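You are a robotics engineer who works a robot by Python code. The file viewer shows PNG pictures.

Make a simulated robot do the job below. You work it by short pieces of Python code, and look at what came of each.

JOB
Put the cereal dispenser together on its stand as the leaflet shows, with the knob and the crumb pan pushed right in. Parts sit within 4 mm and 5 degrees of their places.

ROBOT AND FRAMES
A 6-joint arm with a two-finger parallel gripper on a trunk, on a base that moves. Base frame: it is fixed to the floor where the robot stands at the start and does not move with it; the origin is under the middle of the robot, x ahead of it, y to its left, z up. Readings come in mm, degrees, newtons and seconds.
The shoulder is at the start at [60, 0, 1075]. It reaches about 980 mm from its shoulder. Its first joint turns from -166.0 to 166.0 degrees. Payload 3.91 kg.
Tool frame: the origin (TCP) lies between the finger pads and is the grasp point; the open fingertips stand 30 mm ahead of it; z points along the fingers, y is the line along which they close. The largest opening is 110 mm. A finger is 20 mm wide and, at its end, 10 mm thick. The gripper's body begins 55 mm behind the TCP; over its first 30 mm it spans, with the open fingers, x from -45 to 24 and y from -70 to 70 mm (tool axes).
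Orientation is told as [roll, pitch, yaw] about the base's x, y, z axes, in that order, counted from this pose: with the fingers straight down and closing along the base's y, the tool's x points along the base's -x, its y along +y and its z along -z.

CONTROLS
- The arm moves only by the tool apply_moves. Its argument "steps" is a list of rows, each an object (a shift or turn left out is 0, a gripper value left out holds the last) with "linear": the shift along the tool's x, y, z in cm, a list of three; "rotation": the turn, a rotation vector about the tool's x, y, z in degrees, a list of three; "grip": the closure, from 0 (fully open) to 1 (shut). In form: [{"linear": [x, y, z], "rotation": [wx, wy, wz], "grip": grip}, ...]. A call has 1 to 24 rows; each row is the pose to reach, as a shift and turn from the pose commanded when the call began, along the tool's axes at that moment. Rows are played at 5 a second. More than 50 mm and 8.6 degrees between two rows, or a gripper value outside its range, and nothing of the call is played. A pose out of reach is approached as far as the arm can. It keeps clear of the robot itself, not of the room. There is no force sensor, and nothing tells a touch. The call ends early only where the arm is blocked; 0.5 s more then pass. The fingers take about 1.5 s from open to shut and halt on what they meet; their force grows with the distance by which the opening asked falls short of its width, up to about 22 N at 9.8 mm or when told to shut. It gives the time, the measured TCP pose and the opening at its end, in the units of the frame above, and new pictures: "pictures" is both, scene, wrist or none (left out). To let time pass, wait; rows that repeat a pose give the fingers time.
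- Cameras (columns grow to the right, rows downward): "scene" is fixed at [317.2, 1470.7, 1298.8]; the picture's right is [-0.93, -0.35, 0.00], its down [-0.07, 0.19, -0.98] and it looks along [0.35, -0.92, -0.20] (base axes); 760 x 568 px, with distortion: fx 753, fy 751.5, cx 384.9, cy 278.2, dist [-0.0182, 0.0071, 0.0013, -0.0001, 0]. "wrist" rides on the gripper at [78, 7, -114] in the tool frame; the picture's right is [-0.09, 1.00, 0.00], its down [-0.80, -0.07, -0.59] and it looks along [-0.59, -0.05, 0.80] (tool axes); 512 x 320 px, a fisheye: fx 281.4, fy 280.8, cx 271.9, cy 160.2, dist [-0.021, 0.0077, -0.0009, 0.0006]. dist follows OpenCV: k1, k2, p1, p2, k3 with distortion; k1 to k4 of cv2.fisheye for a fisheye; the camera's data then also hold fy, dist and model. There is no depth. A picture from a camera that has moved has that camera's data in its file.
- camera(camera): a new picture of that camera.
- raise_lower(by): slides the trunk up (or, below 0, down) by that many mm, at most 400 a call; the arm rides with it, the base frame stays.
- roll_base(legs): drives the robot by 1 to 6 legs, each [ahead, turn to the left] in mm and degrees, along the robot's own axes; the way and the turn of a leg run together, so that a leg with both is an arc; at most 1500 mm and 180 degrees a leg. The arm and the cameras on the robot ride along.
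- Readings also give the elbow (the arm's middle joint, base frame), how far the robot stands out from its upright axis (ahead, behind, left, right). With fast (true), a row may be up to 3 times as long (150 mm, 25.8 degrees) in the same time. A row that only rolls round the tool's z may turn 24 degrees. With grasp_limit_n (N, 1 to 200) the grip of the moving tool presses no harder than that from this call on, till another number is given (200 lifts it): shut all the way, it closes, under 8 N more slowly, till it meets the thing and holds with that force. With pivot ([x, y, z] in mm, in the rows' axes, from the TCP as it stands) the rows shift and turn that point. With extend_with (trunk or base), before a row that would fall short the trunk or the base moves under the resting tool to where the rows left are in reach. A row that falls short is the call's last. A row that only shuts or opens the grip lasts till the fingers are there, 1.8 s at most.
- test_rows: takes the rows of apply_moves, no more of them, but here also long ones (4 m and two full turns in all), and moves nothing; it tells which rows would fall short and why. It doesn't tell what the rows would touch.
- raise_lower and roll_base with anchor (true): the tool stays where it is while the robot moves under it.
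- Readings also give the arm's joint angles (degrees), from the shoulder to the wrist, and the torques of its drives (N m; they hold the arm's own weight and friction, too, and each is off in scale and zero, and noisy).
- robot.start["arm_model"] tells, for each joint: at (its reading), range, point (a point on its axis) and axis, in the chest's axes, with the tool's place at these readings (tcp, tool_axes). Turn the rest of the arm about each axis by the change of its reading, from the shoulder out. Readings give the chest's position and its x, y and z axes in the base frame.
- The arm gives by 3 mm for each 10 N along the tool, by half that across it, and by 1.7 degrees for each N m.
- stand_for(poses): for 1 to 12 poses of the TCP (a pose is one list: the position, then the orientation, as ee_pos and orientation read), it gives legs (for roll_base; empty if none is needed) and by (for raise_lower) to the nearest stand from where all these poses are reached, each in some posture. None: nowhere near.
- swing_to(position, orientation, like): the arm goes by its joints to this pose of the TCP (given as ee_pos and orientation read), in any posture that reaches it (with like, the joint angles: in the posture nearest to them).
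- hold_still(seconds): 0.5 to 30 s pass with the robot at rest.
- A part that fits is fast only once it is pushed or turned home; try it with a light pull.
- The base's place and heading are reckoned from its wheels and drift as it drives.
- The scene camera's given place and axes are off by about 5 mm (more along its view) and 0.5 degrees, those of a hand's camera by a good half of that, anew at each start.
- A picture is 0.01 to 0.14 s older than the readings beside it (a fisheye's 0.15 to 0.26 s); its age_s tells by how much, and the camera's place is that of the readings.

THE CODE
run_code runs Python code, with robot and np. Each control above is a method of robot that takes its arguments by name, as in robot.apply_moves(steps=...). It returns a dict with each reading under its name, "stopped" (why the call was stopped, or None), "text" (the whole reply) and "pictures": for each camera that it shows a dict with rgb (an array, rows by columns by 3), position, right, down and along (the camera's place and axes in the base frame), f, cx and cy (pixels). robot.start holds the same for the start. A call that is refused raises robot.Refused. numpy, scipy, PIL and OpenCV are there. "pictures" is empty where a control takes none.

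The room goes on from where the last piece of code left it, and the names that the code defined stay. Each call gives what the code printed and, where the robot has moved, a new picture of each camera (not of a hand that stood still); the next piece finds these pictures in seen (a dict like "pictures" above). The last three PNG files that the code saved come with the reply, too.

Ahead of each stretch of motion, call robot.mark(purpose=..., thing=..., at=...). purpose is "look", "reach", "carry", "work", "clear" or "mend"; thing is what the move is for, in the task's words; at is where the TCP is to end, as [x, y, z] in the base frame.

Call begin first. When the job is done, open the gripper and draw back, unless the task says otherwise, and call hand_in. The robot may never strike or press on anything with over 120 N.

Request:
begin()

```text
The code runs in /workdir/runs/start0.
t: 0.0
ee_pos: [419.7, 89.8, 1262.0]
orientation: [0.0, 0.1, 0.0]
gripper_width: 109.9
joint angles: [-14.0, -5.5, 0.0, 102.8, 0.0, 82.7, 14.0]
joint torques: [0.71, -7.86, -0.09, -8.33, 0.1, -0.02, -0.12]
elbow: [58.3, 2.2, 1479.1]
trunk travel left (down, up): [-500.0, 110.0]
robot x, y, heading: [-1.0, -3.0, 0.1]
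stands out: [467.0, 260.0, 263.0, 263.0]
chest position: [-0.6, 1.3, 1074.9]
chest axes: [[1.0, 0.0, 0.0], [0.0, 1.0, 0.0], [0.0, 0.0, 1.0]]
at 0 s; pictures: scene, wrist
```

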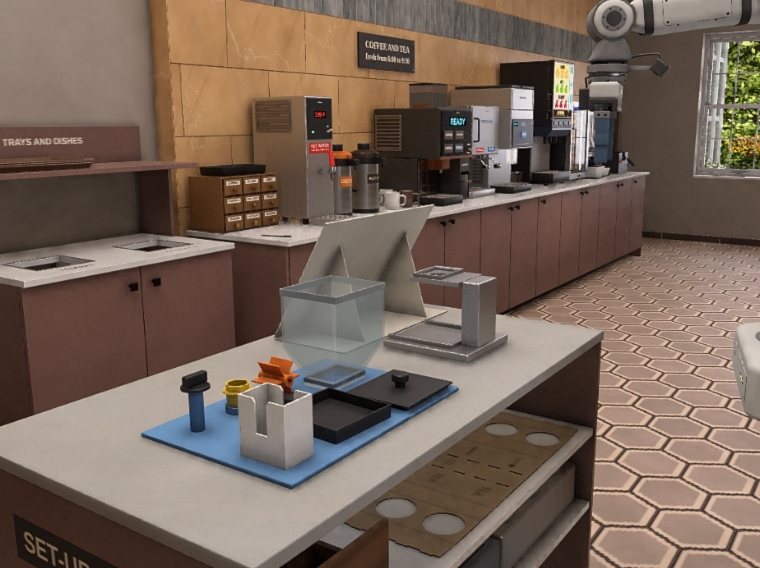

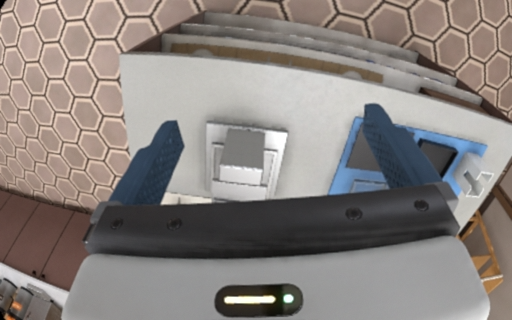

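```python
import cv2, json
from PIL import Image
s=robot.start
print(s.keys())
for k,v in s.items():
    if k not in('pictures','text'): print(k,v)
for c,p in s['pictures'].items():
    print(c,{k:v for k,v in p.items() if k!='rgb'})
im=s['pictures']['scene']['rgb']
Image.fromarray(im).crop((120,190,540,510)).resize((1680,1280),Image.LANCZOS).save('a.png')
Image.fromarray(s['pictures']['wrist']['rgb']).resize((1536,960),Image.LANCZOS).save('b.png')
```

```text
dict_keys(['stopped', 'text', 't', 'ee_pos', 'orientation', 'gripper_width', 'joint angles', 'joint torques', 'elbow', 'trunk travel left (down, up)', 'robot x, y, heading', 'stands out', 'chest position', 'chest axes', 'pictures', 'arm_model'])
stopped None
t 0.0
ee_pos [419.7, 89.8, 1262.0]
orientation [0.0, 0.1, 0.0]
gripper_width 109.9
joint angles [-14.0, -5.5, 0.0, 102.8, 0.0, 82.7, 14.0]
joint torques [0.71, -7.86, -0.09, -8.33, 0.1, -0.02, -0.12]
elbow [58.3, 2.2, 1479.1]
trunk travel left (down, up) [-500.0, 110.0]
robot x, y, heading [-1.0, -3.0, 0.1]
stands out [467.0, 260.0, 263.0, 263.0]
chest position [-0.6, 1.3, 1074.9]
chest axes [[1.0, 0.0, 0.0], [0.0, 1.0, 0.0], [0.0, 0.0, 1.0]]
arm_model {'at': [-13.95, -5.53, 0.0, 102.78, 0.0, 82.74, 13.95], 'range': [[-164.0, 164.0], [-84.0, 118.0], [0.0, 0.0], [2.0, 147.0], [-164.0, 164.0], [-115.0, 115.0], [-172.0, 172.0]], 'point': [[60.0, 0.0, -159.8], [60.0, 0.0, 0.2], [48.7, -2.8, 119.6], [59.1, -0.3, 401.9], [177.7, 29.2, 424.5], [419.9, 89.4, 392.7], [419.9, 89.4, 322.7]], 'axis': [[0.0, 0.0, -1.0], [-0.2411, 0.9705, 0.0], [0.0, 0.0, 0.0], [-0.2411, 0.9705, 0.0], [0.9627, 0.2392, -0.1263], [-0.2411, 0.9705, 0.0], [0.0001, 0.0, -1.0]], 'slides': [False, False, False, False, False, False, False], 'tcp': [419.9, 89.4, 187.7], 'tool_axes': [[-1.0, 0.0, -0.0001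], [0.0, 1.0, 0.0], [0.0001, 0.0, -1.0]]}
scene {'position': array([ 317.2, 1470.7, 1298.8]), 'right': array([-0.9349, -0.3548,  0.    ]), 'down': array([-0.0721,  0.19  , -0.9791]), 'along': array([ 0.3474, -0.9154, -0.2032]), 'f': 753.0, 'cx': 384.9, 'cy': 278.2, 'fy': 751.5, 'dist': array([-0.0182,  0.0071,  0.0013, -0.0001,  0.    ]), 'model': 'radial', 'age_s': 0.016}
wrist {'position': array([ 342. ,   97.3, 1375.9]), 'right': array([ 8.760e-02,  9.961e-01, -7.000e-04]), 'down': array([ 0.8009, -0.0701,  0.5947]), 'along': array([ 0.5924, -0.0527, -0.8039]), 'f': 281.4, 'cx': 271.9, 'cy': 160.2, 'fy': 280.8, 'dist': array([-0.021 ,  0.0077, -0.0009,  0.0006]), 'model': 'fisheye', 'age_s': 0.187}
at 0 s; pictures: a.png, b.png
```

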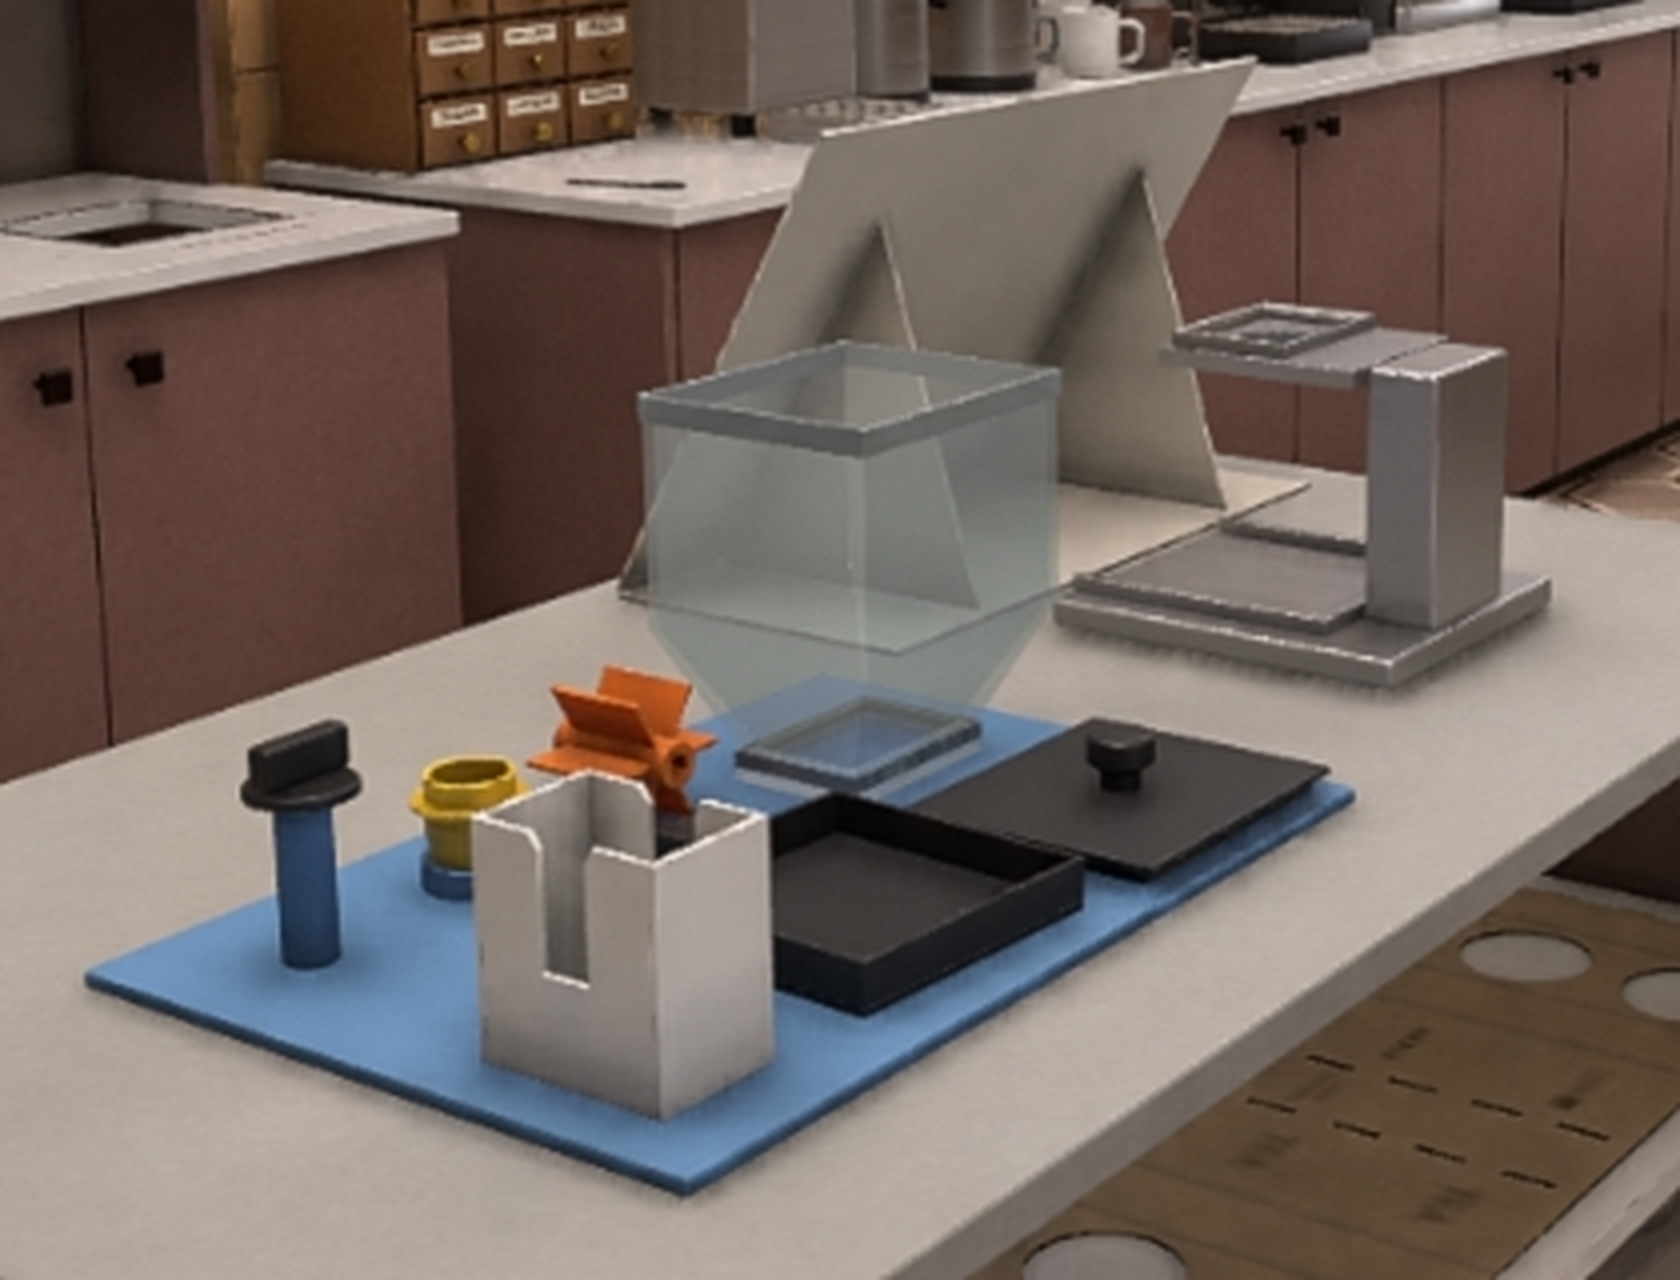

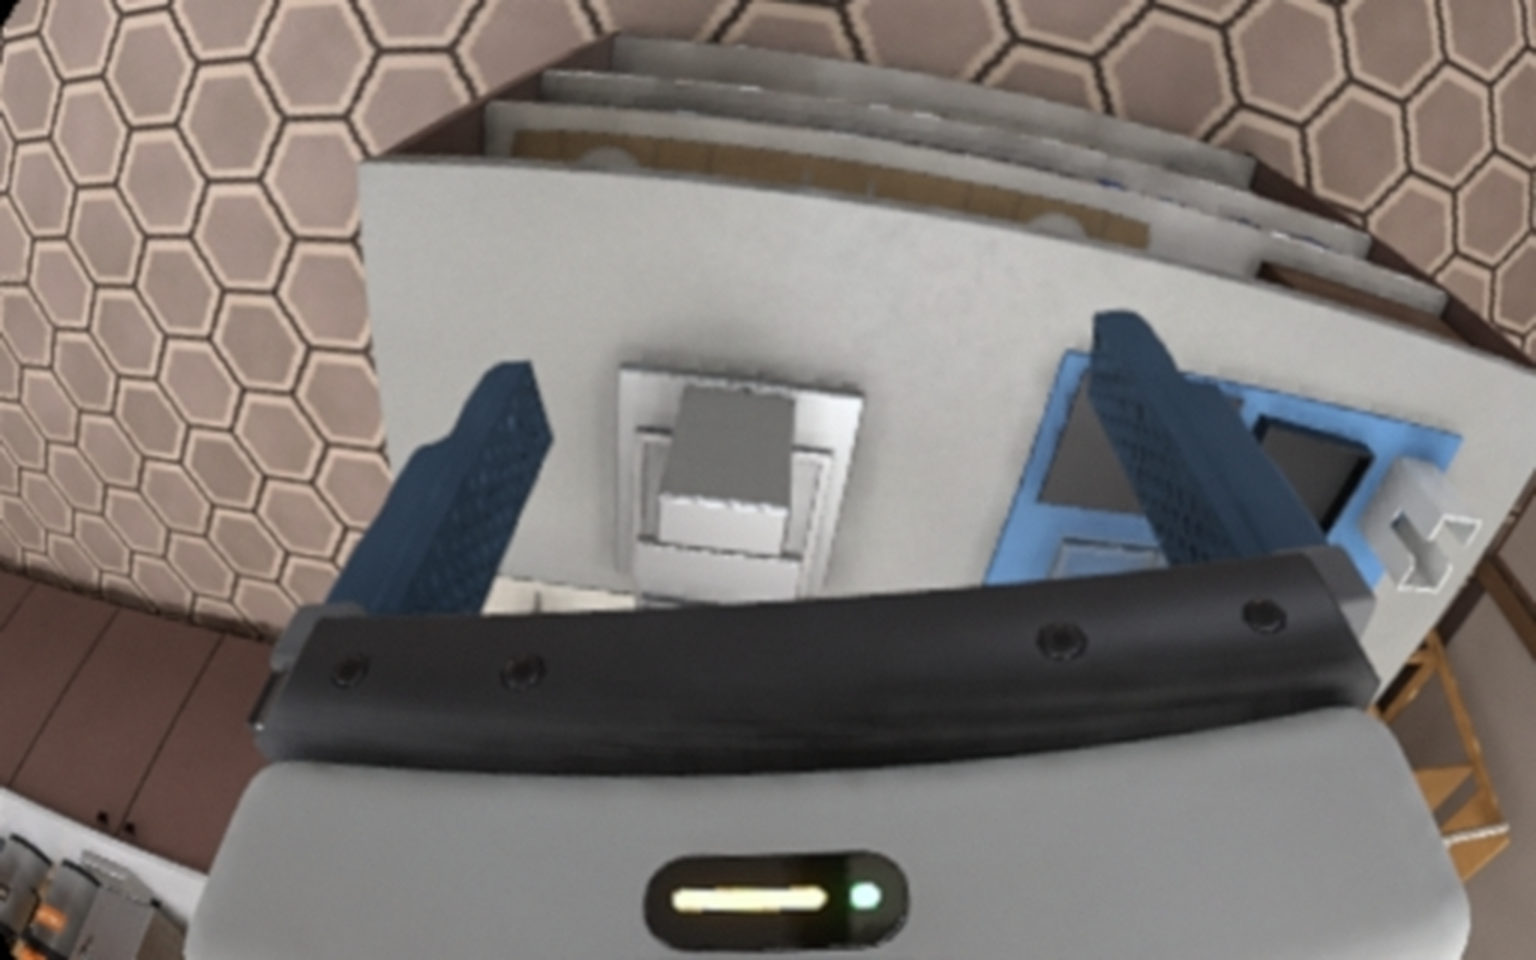

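```python
lib='''
import numpy as np, cv2
from PIL import Image, ImageDraw
from scipy.spatial.transform import Rotation as Rot
def KD(p):
    return np.array([[p['f'],0,p['cx']],[0,p.get('fy',p['f']),p['cy']],[0,0,1.]]), np.array(p['dist'],float)
def Rcam(p):
    R=np.array([p['right'],p['down'],p['along']],float).T
    U,_,V=np.linalg.svd(R); return U@V
def ray(p,uv):
    K,D=KD(p); pt=np.array(uv,float).reshape(1,1,2)
    if p['model']=='fisheye':
        x=(uv[0]-K[0,2])/K[0,0]; y=(uv[1]-K[1,2])/K[1,1]; td=np.hypot(x,y); t=td
        for i in range(10):
            t=td/(1+D[0]*t**2+D[1]*t**4+D[2]*t**6+D[3]*t**8)
        d=np.array([x/max(td,1e-9)*np.sin(t),y/max(td,1e-9)*np.sin(t),np.cos(t)])
    else:
        n=cv2.undistortPoints(pt,K,D).ravel(); d=np.array([n[0],n[1],1.])
    d=Rcam(p)@d; return np.array(p['position'],float), d/np.linalg.norm(d)
def proj(p,X):
    K,D=KD(p); X=np.array(X,float).reshape(-1,3)
    c=(X-np.array(p['position']))@Rcam(p)
    if p['model']=='fisheye':
        r=np.hypot(c[:,0],c[:,1]); t=np.arctan2(r,c[:,2]); td=t*(1+D[0]*t**2+D[1]*t**4+D[2]*t**6+D[3]*t**8)
        r=np.maximum(r,1e-9)
        return np.stack([K[0,0]*td*c[:,0]/r+K[0,2],K[1,1]*td*c[:,1]/r+K[1,2]],1)
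    uv,_=cv2.projectPoints(c,np.zeros(3),np.zeros(3),K,D); return uv.reshape(-1,2)
def onz(p,uv,z):
    o,d=ray(p,uv); return o+d*(z-o[2])/d[2]
def onplane(p,uv,P0,n):
    o,d=ray(p,uv); n=np.array(n,float); return o+d*((np.array(P0)-o)@n)/(d@n)
def tri(obs):
    A=np.zeros((3,3)); b=np.zeros(3); rs=[]
    for p,uv in obs:
        o,d=ray(p,uv); M=np.eye(3)-np.outer(d,d); A+=M; b+=M@o; rs.append((o,d))
    X=np.linalg.solve(A,b)
    return X,[round(float(np.linalg.norm(np.cross(X-o,d))),1) for o,d in rs]
def crop(p,box,k,name,grid=0,pts=None,lines=None,gamma=1.0):
    rgb=p['rgb'] if isinstance(p,dict) else p
    rgb=np.clip(255*(np.asarray(rgb,float)/255)**gamma,0,255).astype(np.uint8)
    im=Image.fromarray(rgb).crop(box).resize(((box[2]-box[0])*k,(box[3]-box[1])*k),Image.BICUBIC)
    dr=ImageDraw.Draw(im)
    f=lambda u,v:((u+.5-box[0])*k,(v+.5-box[1])*k)
    if grid:
        for u in range(-(-box[0]//grid)*grid,box[2],grid):
            x=f(u,0)[0]; dr.line([(x,0),(x,10)],fill=(255,0,0)); dr.text((x+2,10),str(u),fill=(255,0,0))
            for v in range(-(-box[1]//grid)*grid,box[3],grid):
                x,y=f(u,v); dr.line([(x-2,y),(x+2,y)],fill=(255,0,0)); dr.line([(x,y-2),(x,y+2)],fill=(255,0,0))
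        for v in range(-(-box[1]//grid)*grid,box[3],grid):
            y=f(0,v)[1]; dr.line([(0,y),(10,y)],fill=(255,0,0)); dr.text((12,y-5),str(v),fill=(255,0,0))
    if pts is not None:
        for uv in proj(p,pts):
            x,y=f(*uv); dr.ellipse([x-3,y-3,x+3,y+3],outline=(0,255,0))
    if lines is not None:
        for L in lines:
            L=np.array(L,float); P=np.concatenate([np.linspace(L[i],L[i+1],8) for i in range(len(L)-1)])
            dr.line([f(*uv) for uv in proj(p,P)],fill=(0,255,0))
    im.save(name); return im
'''
open('lib.py','w').write(lib); exec(lib)
np.set_printoptions(precision=1,suppress=True)
S0=s['pictures']['scene']; W0=s['pictures']['wrist']
sc=lambda x,y:(120+x/4-.5,190+y/4-.5); wc=lambda x,y:(x/3-.5,y/3-.5)
print('counter corner',tri([(S0,(602,332)),(W0,wc(360,160))]))
print('stand near',tri([(S0,sc(1392,660)),(W0,wc(864,396))]))
print('stand far',tri([(S0,sc(1550,578)),(W0,wc(620,368))]))
print('col top',tri([(S0,sc(1438,376)),(W0,wc(788,508))]),tri([(S0,sc(1505,349)),(W0,wc(662,496))]))
print('mat',tri([(S0,sc(1355,790)),(W0,wc(1066,350))]),tri([(S0,sc(686,1184)),(W0,wc(1462,436))]))
```

```text
counter corner (array([ 434.4, -238.1,  833. ]), [5.8, 5.8])
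stand near (array([659.5, 103.7, 853.6]), [5.6, 5.6])
stand far (array([618.5, -69.2, 853.6]), [4.9, 4.9])
col top (array([653.6,  52.8, 985.1]), [4.9, 4.9]) (array([636.9, -20.7, 986.1]), [4.4, 4.4])
mat (array([636.9, 255. , 841.9]), [4.9, 4.9]) (array([740.6, 683.7, 841. ]), [4.5, 4.5])
at 0 s; pictures: none, as the robot has not moved
```

```python
zc=836
for n,uv in dict(c_far_r=(602,332),c_near=(247,568),c_near2=(262,560),c_left=(0,424),c_left2=(0,459),c_back=(275,335),c_back2=(150,375),c_farend=(500,313)).items(): print(n,onz(S0,uv,zc))
for n,uv in dict(leaf_l=sc(620,596),leaf_n=sc(900,652),leaf_r=sc(1310,484),standFL=sc(1056,618),standN=sc(1392,684),standR=sc(1550,600),
   matL=sc(86,976),matN=sc(686,1184),matR=sc(1355,790),matF=sc(830,676),knob=sc(310,958),yel=sc(452,888),house=sc(662,1116),houseL=sc(482,1060),houseR=sc(774,1058),pan=sc(864,1014),panR=sc(1082,908),hop=sc(860,800)).items(): print(n,onz(S0,uv,zc+(0 if n[:4] in('leaf','stan') else 4)))
for uv in [(360,160),(700,175),(1100,235),(1536,370),(385,430),(1400,680)]: print(onz(W0,wc(*uv),zc))
crop(S0,(0,100,760,568),2,'a.png',grid=50)
```

```text
c_far_r [ 439.6 -229.9  836. ]
c_near [708.2 852.2 836. ]
c_near2 [700.8 833.4 836. ]
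c_left [1273.5  651.9  836. ]
c_left2 [1170.3  746.7  836. ]
c_back [1116.    52.8  836. ]
c_back2 [1202.7  374.7  836. ]
c_farend [ 691.7 -318.5  836. ]
leaf_l [1103.5   77.6  836. ]
leaf_n [919.5 116.8 836. ]
leaf_r [ 821.3 -296.3  836. ]
standFL [866.3  32.1 836. ]
standN [670.4  78.9 836. ]
standR [627.6 -94.7 836. ]
matL [1036.2  610.2  840. ]
matN [747.7 677.3 840. ]
matR [644.2 243.8 840. ]
matF [930.7 177.2 840. ]
knob [967.3 565.7 840. ]
yel [955. 485. 840.]
house [778.1 636.8 840. ]
houseL [858.2 620.4 840. ]
houseR [762.8 582.3 840. ]
pan [748.6 537.1 840. ]
panR [709.5 414.2 840. ]
hop [843.3 332.9 840. ]
[ 428.1 -236.   836. ]
[483.5   7.5 836. ]
[544.  276.2 836. ]
[665.8 765.7 836. ]
[ 654.1 -294.   836. ]
[1113.2  765.6  836. ]
at 0 s; pictures: a.png
```

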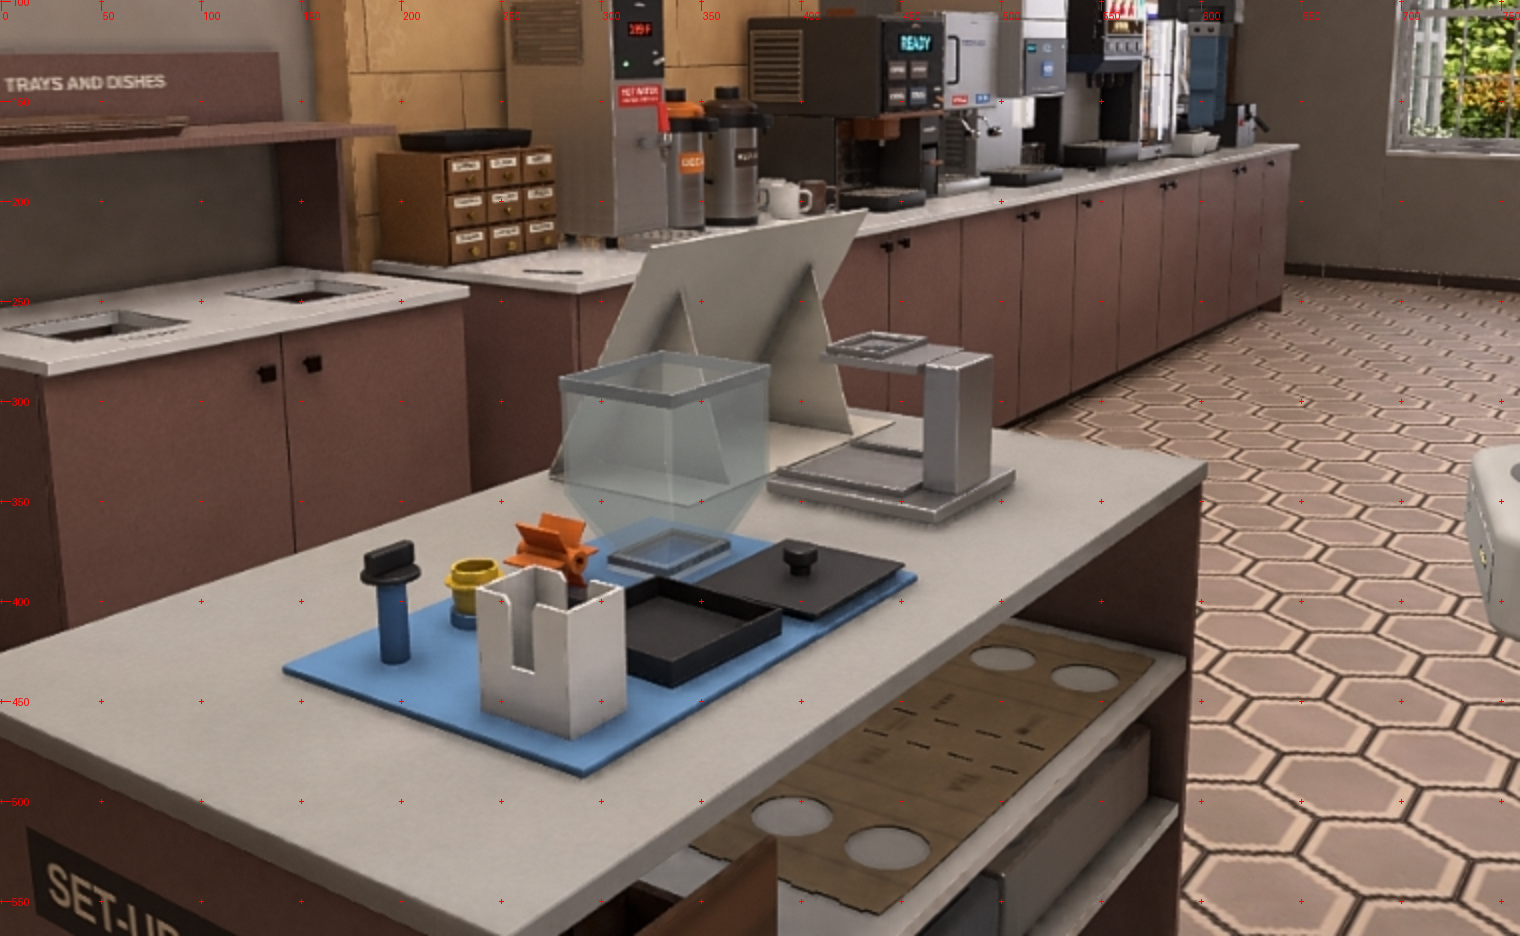

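```python
th=np.radians(-13.6)
U=np.array([np.cos(th),np.sin(th),0]); V=np.array([-np.sin(th),np.cos(th),0]); Z=np.array([0,0,1.])
RC=np.array([U,V,Z]).T
toC=lambda X:np.array(X)@RC
toB=lambda X:np.array(X,float)@RC.T
print('leaf bottom',toC(onz(S0,sc(620,596),zc)),toC(onz(S0,sc(900,652),zc)),toC(onz(S0,sc(1310,484),zc)))
print('leaf top L',toC(onplane(S0,sc(822,135),335*V,V)),'top R',toC(onplane(S0,sc(1255,60),-95*V,V)))
print('fins',toC(onz(S0,sc(980,608),zc+2)),toC(onz(S0,sc(1224,508),zc+2)))
for n,uv in dict(c_far_r=(602,332),c_near=(247,568),c_left=(0,424),c_back=(275,335),standFL=sc(1056,618),standN=sc(1392,684),standR=sc(1550,600),knob=sc(310,958),yel=sc(452,888),house=sc(662,1116),pan=sc(864,1014),hop=sc(860,800)).items(): print(n,toC(onz(S0,uv,zc)))
R0=np.diag([-1.,1,-1])
def rpy2R(o): return Rot.from_euler('xyz',o,degrees=True).as_matrix()@R0
def R2rpy(R): return Rot.from_matrix(R@R0.T).as_euler('xyz',degrees=True)
print(rpy2R(s['orientation']))
poses=[list(toB([980,190,1130]))+[0,0,166.4], list(toB([807,777,950]))+[0,0,-13.6], list(toB([640,790,930]))+[0,0,-13.6], list(toB([750,147,1050]))+[0,0,-13.6]]
print(robot.stand_for(poses=poses))
```

```text
leaf bottom [1054.3  334.9  836. ] [866.3 329.8 836. ] [868.  -94.8 836. ]
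leaf top L [ 907.8  335.  1100.4] top R [ 912.   -95.  1099.8]
fins [874.8 248.1 838. ] [877.5  -7.  838. ]
c_far_r [ 481.4 -120.1  836. ]
c_near [487.9 994.8 836. ]
c_left [1084.5  933.1  836. ]
c_back [1072.3  313.8  836. ]
standFL [834.5 234.9 836. ]
standN [633.1 234.4 836. ]
standR [632.3  55.5 836. ]
knob [814.5 770.9 836. ]
yel [821.6 688.9 836. ]
house [612.1 795.7 836. ]
pan [606.9 691.  836. ]
hop [748.2 513.3 836. ]
[[-1.  0. -0.]
 [ 0.  1.  0.]
 [ 0.  0. -1.]]
{'stopped': None, 'text': 'legs: None\nby: None', 'legs': None, 'by': None, 'pictures': {}}
at 0 s; pictures: scene, wrist
```

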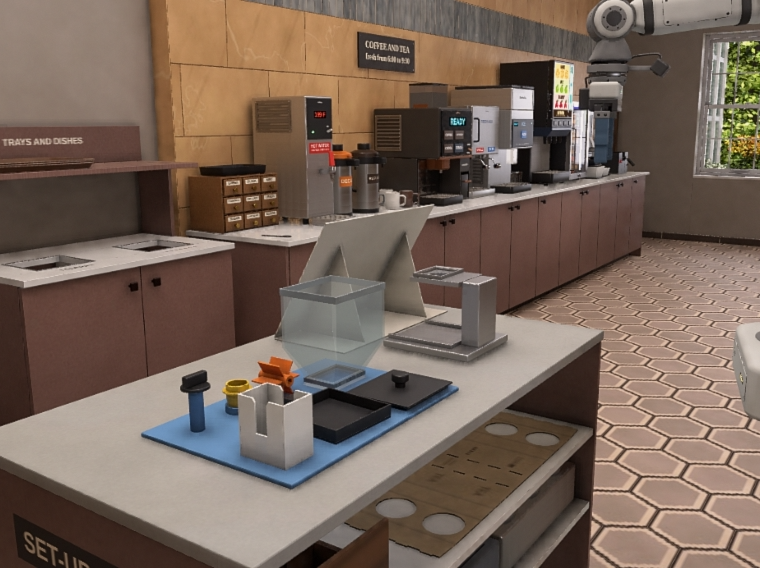

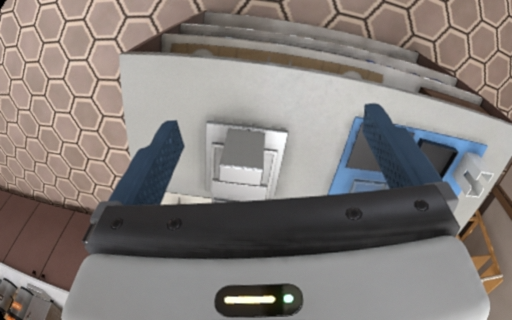

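```python
def endpose(legs,st=(-1,-3,0.1)):
    x,y,h=st; h=np.radians(h); path=[(x,y,h)]
    for a,t in legs:
        t=np.radians(t)
        for i in range(20):
            h+=t/40; x+=a/20*np.cos(h); y+=a/20*np.sin(h); h+=t/40; path.append((x,y,h))
    return np.array(path)
def q(ps):
    r=robot.stand_for(poses=ps)
    if r['legs'] is None: return None
    e=endpose(r['legs'])[-1]
    return r['legs'],r['by'],toC([e[0],e[1],0])[:2],round(np.degrees(e[2])+13.6,1)
for u in (850,900,930,960,990):
    print(u,q([list(toB([u,150,1130]))+[0,0,166.4]]))
print(q(poses[1:]))
for uv in [(508,312),(640,255)]: print(toC(onz(S0,uv,0)))
for uv in [(233,245),(22,285)]: print(toC(onz(S0,uv,900)))
```

```text
850 ([[150.0, 0.0]], 100.0, array([145.5,  32.4]), np.float64(13.7))
900 ([[0.0, -45.0], [848.5, 0.0], [0.0, 45.0]], 100.0, array([ 724.7, -444. ]), np.float64(13.7))
930 ([[0.0, -45.0], [848.5, 0.0], [0.0, 45.0]], 100.0, array([ 724.7, -444. ]), np.float64(13.7))
960 ([[0.0, -45.0], [848.5, 0.0], [0.0, 45.0]], 100.0, array([ 724.7, -444. ]), np.float64(13.7))
990 ([[0.0, -45.0], [848.5, 0.0], [0.0, 45.0]], 100.0, array([ 724.7, -444. ]), np.float64(13.7))
([[0.0, 56.3], [540.8, 0.0], [0.0, -71.3]], 100.0, array([184.7, 505. ]), np.float64(-1.3))
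[ 2131.  -3186.5     0. ]
[ 2039.4 -6050.9     0. ]
[1770.1 -245.8  900. ]
[1753.3  499.7  900. ]
at 0 s; pictures: scene, wrist
```

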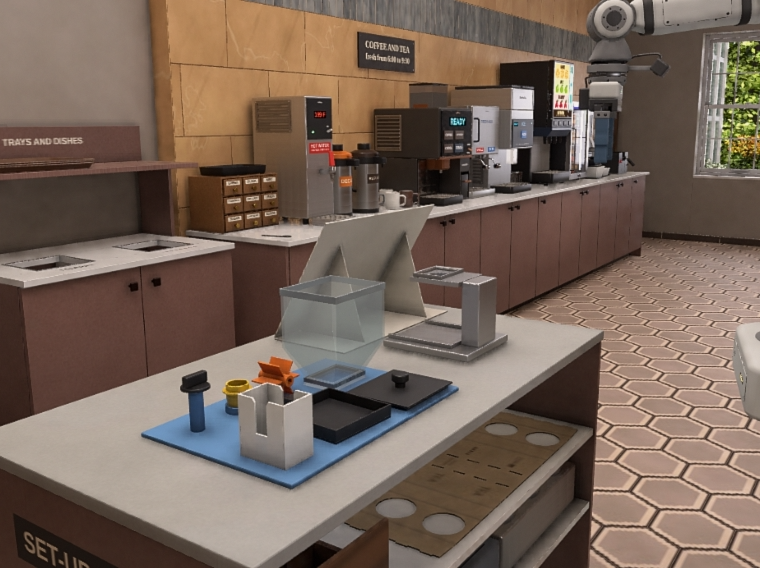

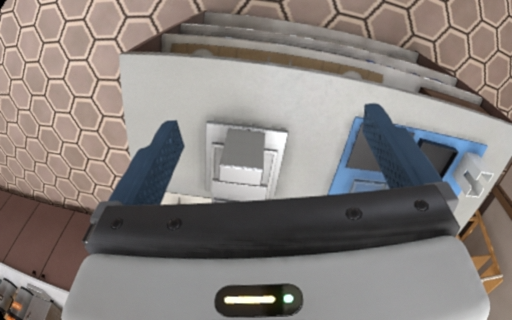

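```python
legs=[[67,76.3],[185,0],[157,-90],[45,0]]
P=endpose(legs); e=P[-1]
print(toC([e[0],e[1],0]),np.degrees(e[2]))
print('max corner u',max(toC([x+263*(np.cos(h)+np.sin(h)),y+263*(np.sin(h)-np.cos(h)),0])[0] for x,y,h in P))
tcp=[e[0]+420*np.cos(e[2])-90*np.sin(e[2]),e[1]+420*np.sin(e[2])+90*np.cos(e[2]),1262]
robot.mark(purpose='reach',thing='the stand and the parts of the cereal dispenser',at=[float(x) for x in tcp])
r=robot.roll_base(legs=legs)
print(r['text'])
```

```text
[183.1 330.7   0. ] -13.60000000000002
max corner u 447.5365653804024
t: 10.1
ee_pos: [678.5, 263.8, 1262.2]
orientation: [-0.1, 0.1, -15.1]
gripper_width: 109.9
joint angles: [-14.0, -5.5, 0.0, 102.8, -0.1, 82.8, 14.0]
joint torques: [0.44, -8.21, -0.41, -8.09, 0.09, -0.03, -0.12]
elbow: [304.7, 271.9, 1475.4]
trunk travel left (down, up): [-500.0, 110.0]
robot x, y, heading: [252.0, 288.2, -15.1]
stands out: [468.0, 260.0, 263.0, 263.0]
chest position: [249.3, 287.2, 1075.4]
chest axes: [[0.9657, -0.2598, -0.0003], [0.2598, 0.9657, 0.0], [0.0002, -0.0001, 1.0]]
at 10 s; pictures: scene, wrist
```

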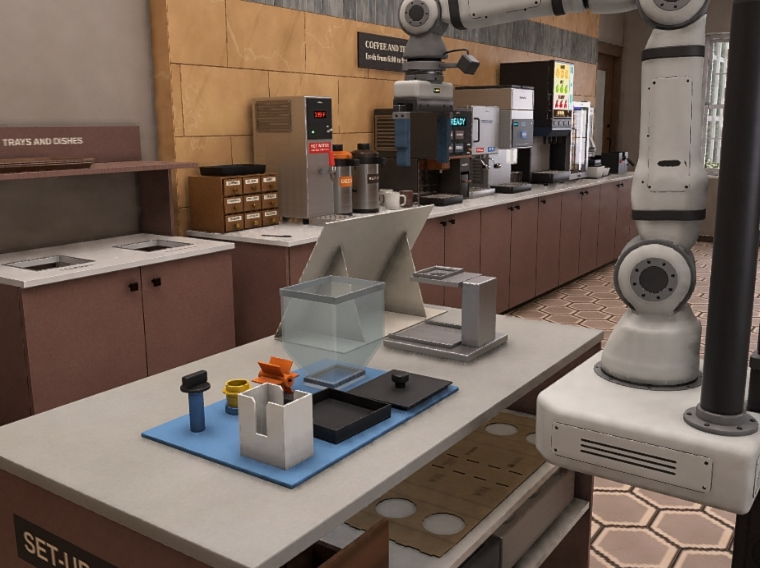

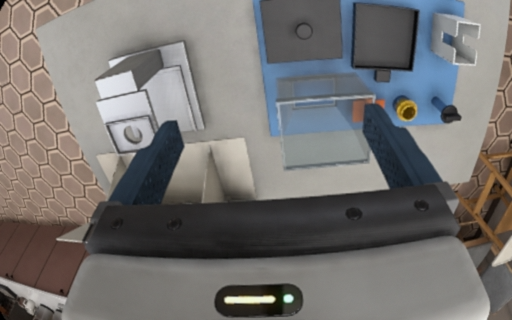

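```python
S1=seen['scene']; W1=seen['wrist']
crop(W1,(240,0,500,180),6,'a.png',gamma=0.8)
crop(W1,(80,30,260,200),6,'b.png',gamma=1.2)
crop(S1,(370,0,500,190),6,'c.png',gamma=0.7)
am=s['arm_model']
lib2='''
JI=[0,1,3,4,5,6]
def fk_chest(q):
    T=np.eye(4); pts=[]
    for i in range(7):
        P=np.array(am['point'][i]); pts.append(T[:3,:3]@P+T[:3,3])
        if i==2: continue
        a=np.array(am['axis'][i]); a=a/np.linalg.norm(a)
        R=Rot.from_rotvec(a*np.radians(q[i]-am['at'][i])).as_matrix()
        M=np.eye(4); M[:3,:3]=R; M[:3,3]=P-R@P; T=T@M
    return T[:3,:3]@np.array(am['tcp'])+T[:3,3], T[:3,:3]@np.array(am['tool_axes']).T, np.array(pts)
def fk(q,ch):
    p,R,pts=fk_chest(q); return ch[0]+ch[1]@p, ch[1]@R, pts@ch[1].T+ch[0]
def chest(r,dz=0): return np.array(r['chest position'])+[0,0,dz], np.array(r['chest axes']).T
from scipy.optimize import least_squares
def ik(p,R,q0,ch):
    lo=np.array([am['range'][i][0] for i in JI]); hi=np.array([am['range'][i][1] for i in JI])
    def full(x):
        q=np.zeros(7); q[JI]=x; return q
    def f(x):
        pp,RR,_=fk(full(x),ch); return np.r_[pp-p,200*Rot.from_matrix(RR@R.T).as_rotvec()]
    so=least_squares(f,np.clip(np.array(q0)[JI],lo+.01,hi-.01),bounds=(lo,hi))
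    return full(so.x),np.linalg.norm(so.fun)
'''
open('lib2.py','w').write(lib2); exec(lib2)
last=r
print(fk(r['joint angles'],chest(r))[:2], rpy2R(r['orientation']))
print(toC(r['ee_pos']),toC(r['chest position']))
```

```text
(array([ 677.9,  264.4, 1262.7]), array([[-1. ,  0.3, -0. ],
       [ 0.3,  1. , -0. ],
       [ 0. , -0. , -1. ]])) [[-1.   0.3 -0. ]
 [ 0.3  1.  -0. ]
 [ 0.  -0.  -1. ]]
[ 597.4  415.9 1262.2] [ 174.8  337.8 1075.4]
at 10 s; pictures: a.png, b.png, c.png
```

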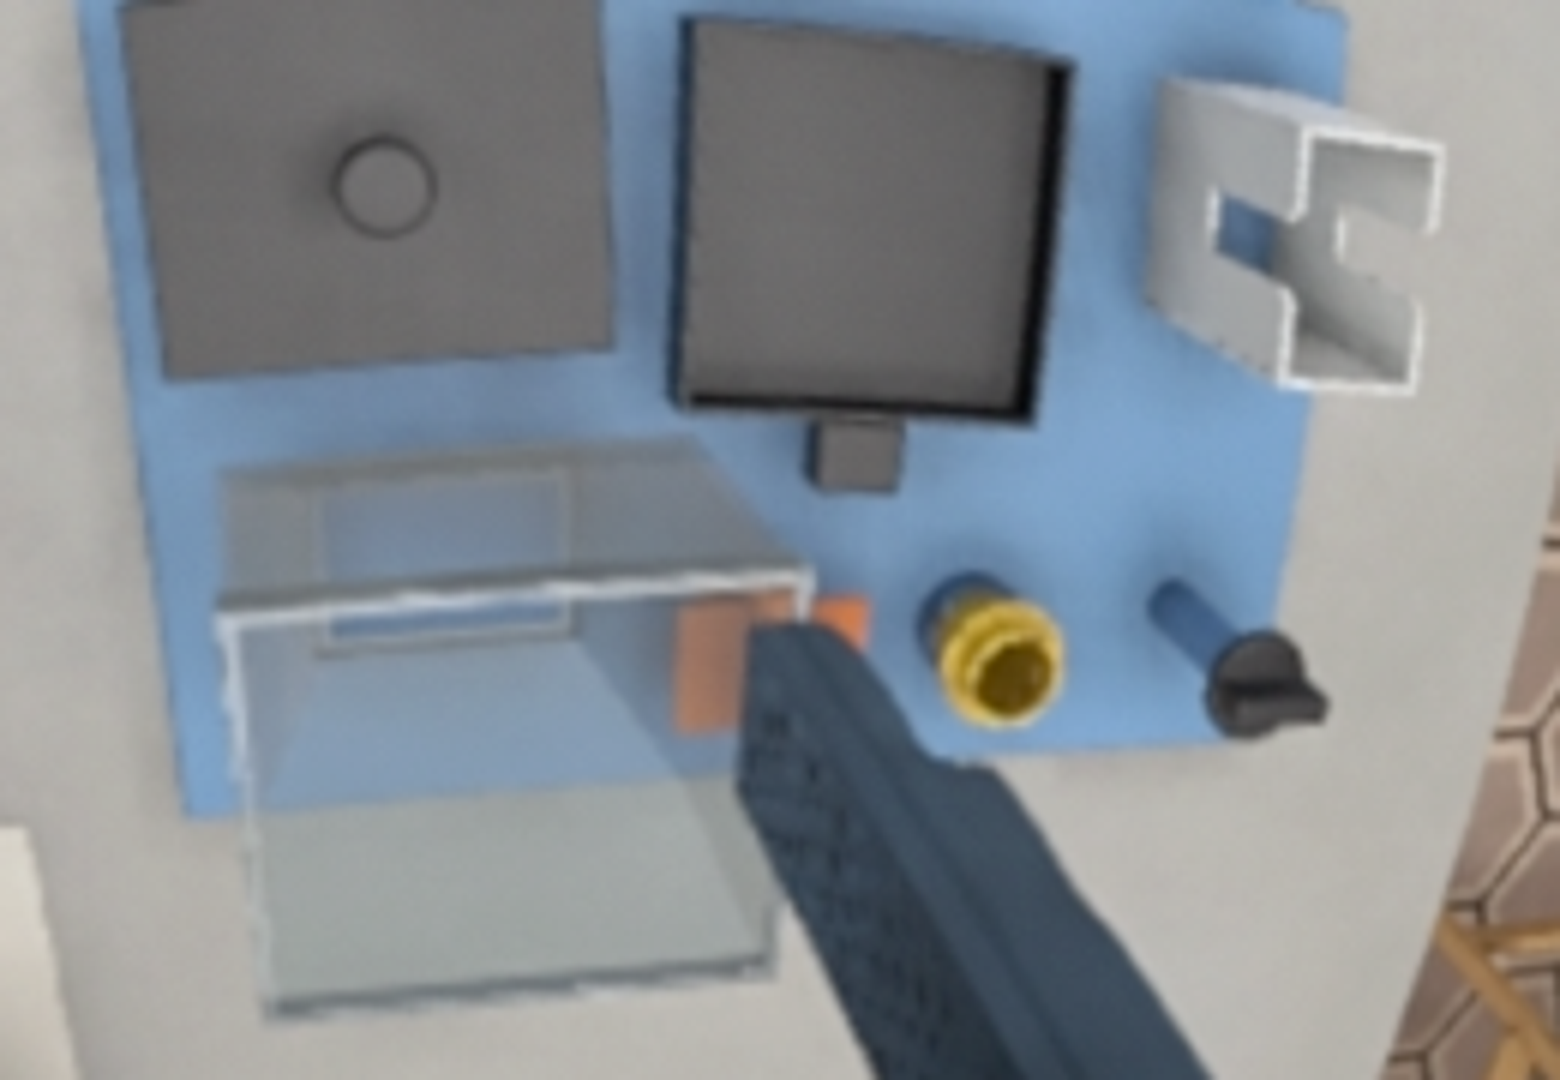

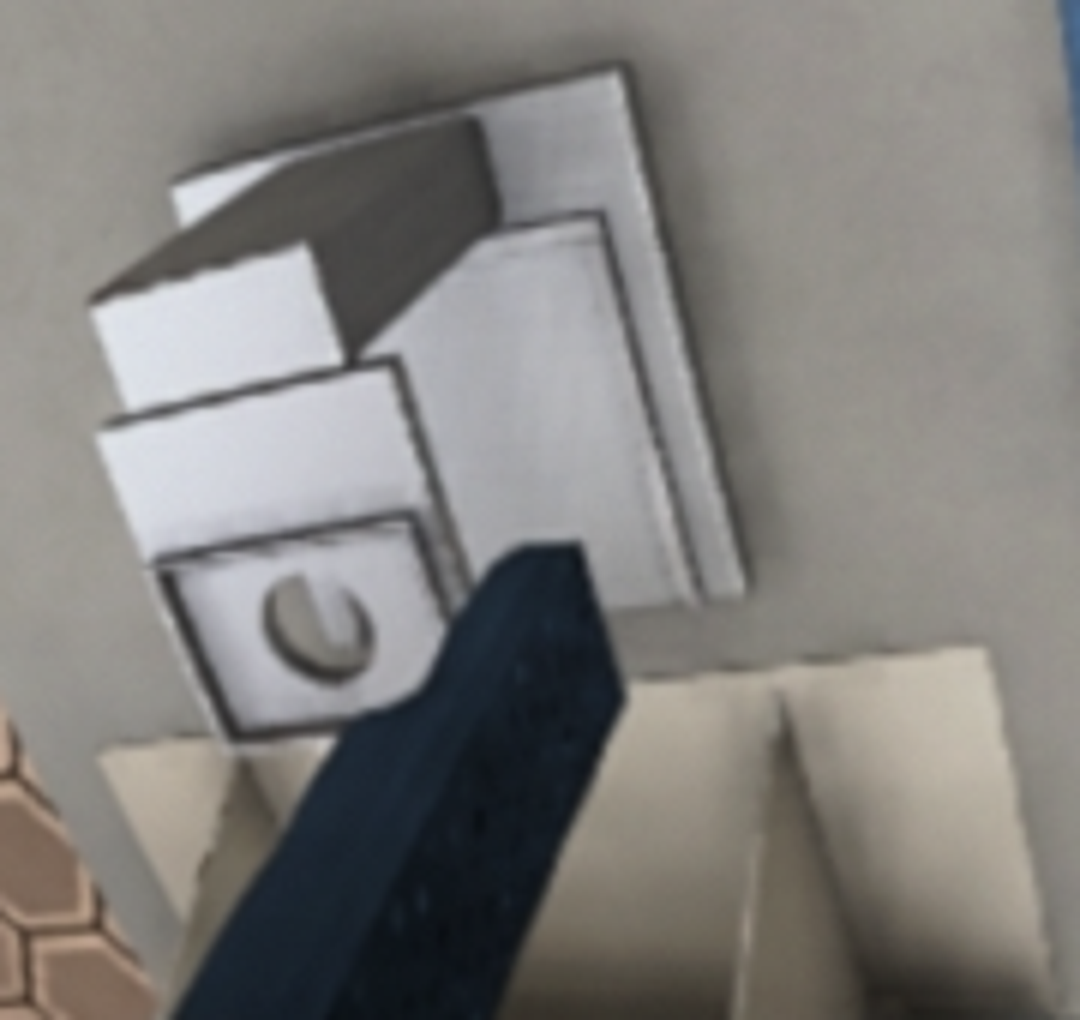

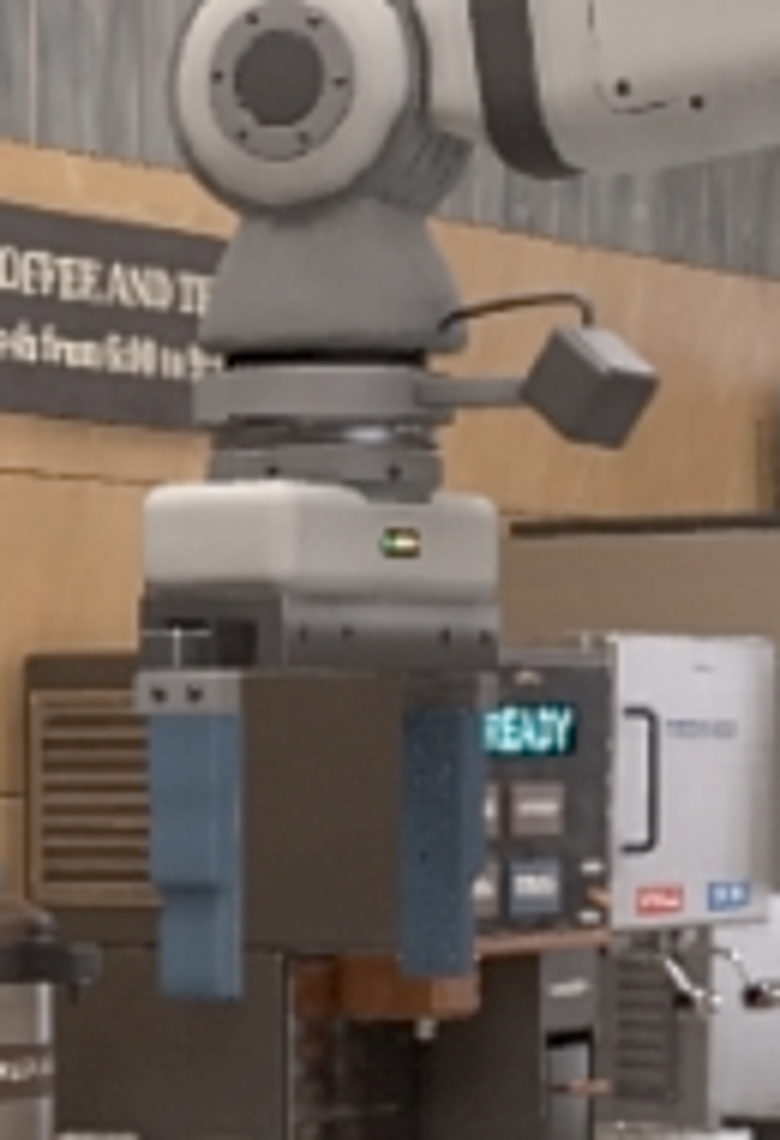

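```python
def camtool(p,r):
    R=rpy2R(r['orientation']); return R.T@(p['position']-np.array(r['ee_pos'])), R.T@Rcam(p)
ct,cR=camtool(W0,s); print(ct,cR)
def fakecam(p,R):
    c=dict(W0); Rc=R@cR; c.update(position=p+R@ct,right=Rc[:,0],down=Rc[:,1],along=Rc[:,2]); return c
def toolR(yaw=0,pitch=0,roll=0):
    # counter frame: yaw about z, then lean: pitch>0 tips the fingers toward +u, roll>0 toward +v
    return RC@Rot.from_euler('y',-pitch,degrees=True).as_matrix()@Rot.from_euler('x',roll,degrees=True).as_matrix()@Rot.from_euler('z',yaw,degrees=True).as_matrix()@R0
def leafgrid():
    L=[]
    for h in np.linspace(0,1,5): L.append([toB([1054-144*h,v,836+264*h]) for v in(-95,120,335)])
    for v in np.linspace(-95,335,5): L.append([toB([1054-144*h,v,836+264*h]) for h in(0,.5,1)])
    return L
ims=[]
for (c,yaw,pi,ro) in [([975,190,1150],180,0,0),([950,170,1090],175,-5,-8),([975,170,1060],180,0,-5),([990,200,1120],165,0,-10)]:
    p=toB(c); R=toolR(yaw,pi,ro)
    for q0 in ([10,60,0,30,0,90,-170],[10,60,0,30,0,90,170]):
        q,e=ik(p,R,q0,chest(last,110)); print(c,q,round(e,1))
    ims.append(np.array(crop(fakecam(p,R),(0,0,512,320),1,'t.png',lines=leafgrid())))
Image.fromarray(np.vstack([np.hstack(ims[:2]),np.hstack(ims[2:])])).save('a.png')
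import os; os.remove('t.png')
```

```text
[  77.9    7.5 -113.8] [[-0.1 -0.8 -0.6]
 [ 1.  -0.1 -0.1]
 [ 0.  -0.6  0.8]]
[975, 190, 1150] [   6.8   59.5    0.    37.2   -6.7   80.3 -172. ] 61.4
[975, 190, 1150] [  9.7  70.4   0.   14.4   0.   95.2 168.8] 0.0
[950, 170, 1090] [   7.3   59.8    0.    46.4  -13.7   75.5 -172. ] 37.2
[950, 170, 1090] [  9.7  64.8   0.   35.3  -7.8  83.7 172. ] 10.7
[975, 170, 1060] [   6.9   61.7    0.    47.6  -14.    66.7 -172. ] 52.2
[975, 170, 1060] [  9.9  67.9   0.   33.5  -5.   77.6 169.7] 0.0
[990, 200, 1120] [   6.1   70.7    0.    19.1  -10.1   88.6 -172. ] 2.3
[990, 200, 1120] [  7.5  78.7   0.    2.   -8.2  97.1 172. ] 46.7
at 10 s; pictures: a.png
```

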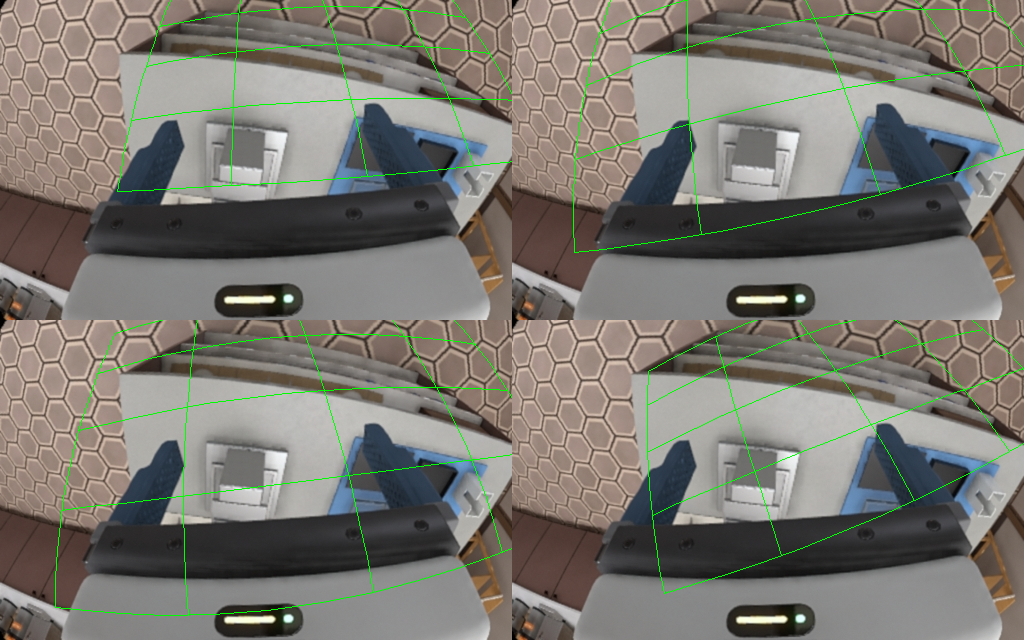

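```python
lib3='''
from scipy.spatial.transform import Slerp
from scipy.interpolate import PchipInterpolator
ST={}
def meas(r): return np.array(r['ee_pos'],float), rpy2R(r['orientation'])
def sync(r=None):
    r=r or ST['last']; ST['cmd']=meas(r); ST['last']=r
def ang(A,B): return np.degrees(Rot.from_matrix(A.T@B).magnitude())
def gv(w): return float(np.clip(1-w/110.,0,1))
def path(wps,step=42,astep=8.0,blend=0,start=None,ease=True):
    """wps: (p_base,R,grip or None[,step]); returns sampled poses, corners rounded by blend mm"""
    p0,R0_=start or ST['cmd']; g0=ST.get('grip',0.)
    P=[p0];Rs=[R0_];G=[g0];Sx=[]
    for w in wps:
        P.append(np.array(w[0],float));Rs.append(w[1]);G.append(G[-1] if w[2] is None else w[2]);Sx.append(w[3] if len(w)>3 else step)
    T=[0]
    for i in range(len(wps)): T.append(T[-1]+max(np.linalg.norm(P[i+1]-P[i])/Sx[i],ang(Rs[i],Rs[i+1])/astep,0.3))
    T=np.array(T); P=np.array(P); sl=Slerp(T,Rot.from_matrix(np.array(Rs)))
    lin=lambda t:np.array([np.interp(t,T,P[:,k]) for k in range(3)])
    def pos(t):
        for i in range(1,len(T)-1):
            b=blend[i-1] if np.ndim(blend) else blend
            if b<=0: continue
            la=np.linalg.norm(P[i]-P[i-1]); lb=np.linalg.norm(P[i+1]-P[i])
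            if la<1 or lb<1: continue
            ta=min(b/la,.5)*(T[i]-T[i-1]); tb=min(b/lb,.5)*(T[i+1]-T[i])
            if T[i]-ta<t<T[i]+tb:
                x=.5*(t-T[i]+ta)/ta if t<T[i] else .5+.5*(t-T[i])/tb
                return (1-x)**2*lin(T[i]-ta)+2*x*(1-x)*P[i]+x*x*lin(T[i]+tb)
        return lin(t)
    n=int(np.ceil(T[-1]))
    while True:
        if ease and n>=3:
            w=np.ones(n+1); w[0]=w[-1]=.5; ts=np.cumsum(w)/w.sum()*T[-1]
        else: ts=np.arange(1,n+1)/n*T[-1]
        ts=np.minimum(ts,T[-1])
        out=[(pos(t),sl(t).as_matrix(),float(np.interp(t,T,G))) for t in ts]
        pr=[(p0,R0_)]+out
        if all(np.linalg.norm(pr[i+1][0]-pr[i][0])<49.5 and ang(pr[i][1],pr[i+1][1])<8.55 for i in range(len(out))): return out
        n+=1
def rows(poses,cmd=None):
    p0,R0_=cmd or ST['cmd']
    return [dict(linear=[float(x) for x in R0_.T@(p-p0)/10],rotation=[float(x) for x in np.degrees(Rot.from_matrix(R0_.T@R).as_rotvec())],grip=g) for p,R,g in poses]
def report(r):
    p,R=meas(r); pc,Rc=ST['cmd']
    print('t',r['t'],'stopped',r['stopped'],'tcpC',toC(p),'err',toC(p-pc),'rerr',np.round(np.degrees(toC(Rot.from_matrix(R@Rc.T).as_rotvec())),2).tolist(),'w',r['gripper_width'],'q',r['joint angles'],'tq',r['joint torques'])
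def play(poses,pictures=None,**kw):
    k=-(-len(poses)//24); m=-(-len(poses)//k)
    for i in range(0,len(poses),m):
        ch=poses[i:i+m]; a=dict(kw)
        if pictures and i+m>=len(poses): a['pictures']=pictures
        r=robot.apply_moves(steps=rows(ch),**a)
        ST['cmd']=ch[-1][:2]; ST['grip']=ch[-1][2]; ST['last']=r; report(r)
        if r['stopped']: print(r['text']); break
    return r
def mark(purpose,thing,p): robot.mark(purpose=purpose,thing=thing,at=[round(float(x),1) for x in p])
def check(poses,q=None,ch=None,verbose=False):
    q=np.array(ST['last']['joint angles']) if q is None else q; ch=ch or chest(ST['last']); worst=0; jump=0
    for p,R,g in poses:
        q2,e=ik(p,R,q,ch); worst=max(worst,e); jump=max(jump,np.abs(q2-q).max()); q=q2
        if verbose: print(toC(p),q,round(e,1))
    print('rows',len(poses),'worst ik',round(worst,1),'max jump',round(jump,1),'q end',q); return q
'''
open('lib3.py','w').write(lib3); exec(lib3)
goal=toB([968,185,1150])
mark('look','the leaflet',goal)
r=robot.raise_lower(by=110); print(r['text']); sync(r); ST['grip']=0.
mid=(ST['cmd'][0]+goal)/2
ps=path([(mid,toolR(-90),0),(goal,toolR(-179),0)],astep=8.4)
check(ps)
print(robot.test_rows(steps=rows(ps))['text'])
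```

```text
t: 12.0
ee_pos: [678.4, 265.3, 1371.5]
orientation: [-0.1, 0.1, -15.1]
gripper_width: 109.9
joint angles: [-14.0, -5.4, 0.0, 102.8, -0.1, 82.7, 14.0]
joint torques: [0.85, -8.75, -0.32, -8.44, 0.09, 0.11, -0.14]
elbow: [308.8, 271.2, 1589.7]
trunk travel left (down, up): [-610.0, 0.0]
robot x, y, heading: [252.0, 288.2, -15.0]
stands out: [468.0, 260.0, 263.0, 263.0]
chest position: [249.4, 287.1, 1186.0]
chest axes: [[0.9657, -0.2596, -0.0001], [0.2596, 0.9657, -0.0001], [0.0001, 0.0001, 1.0]]
rows 23 worst ik 0.0 max jump 9.9 q end [ 10.2  64.9   0.   25.8   0.   89.3 167.3]
every row is in reach
at 12 s; pictures: scene, wrist
```

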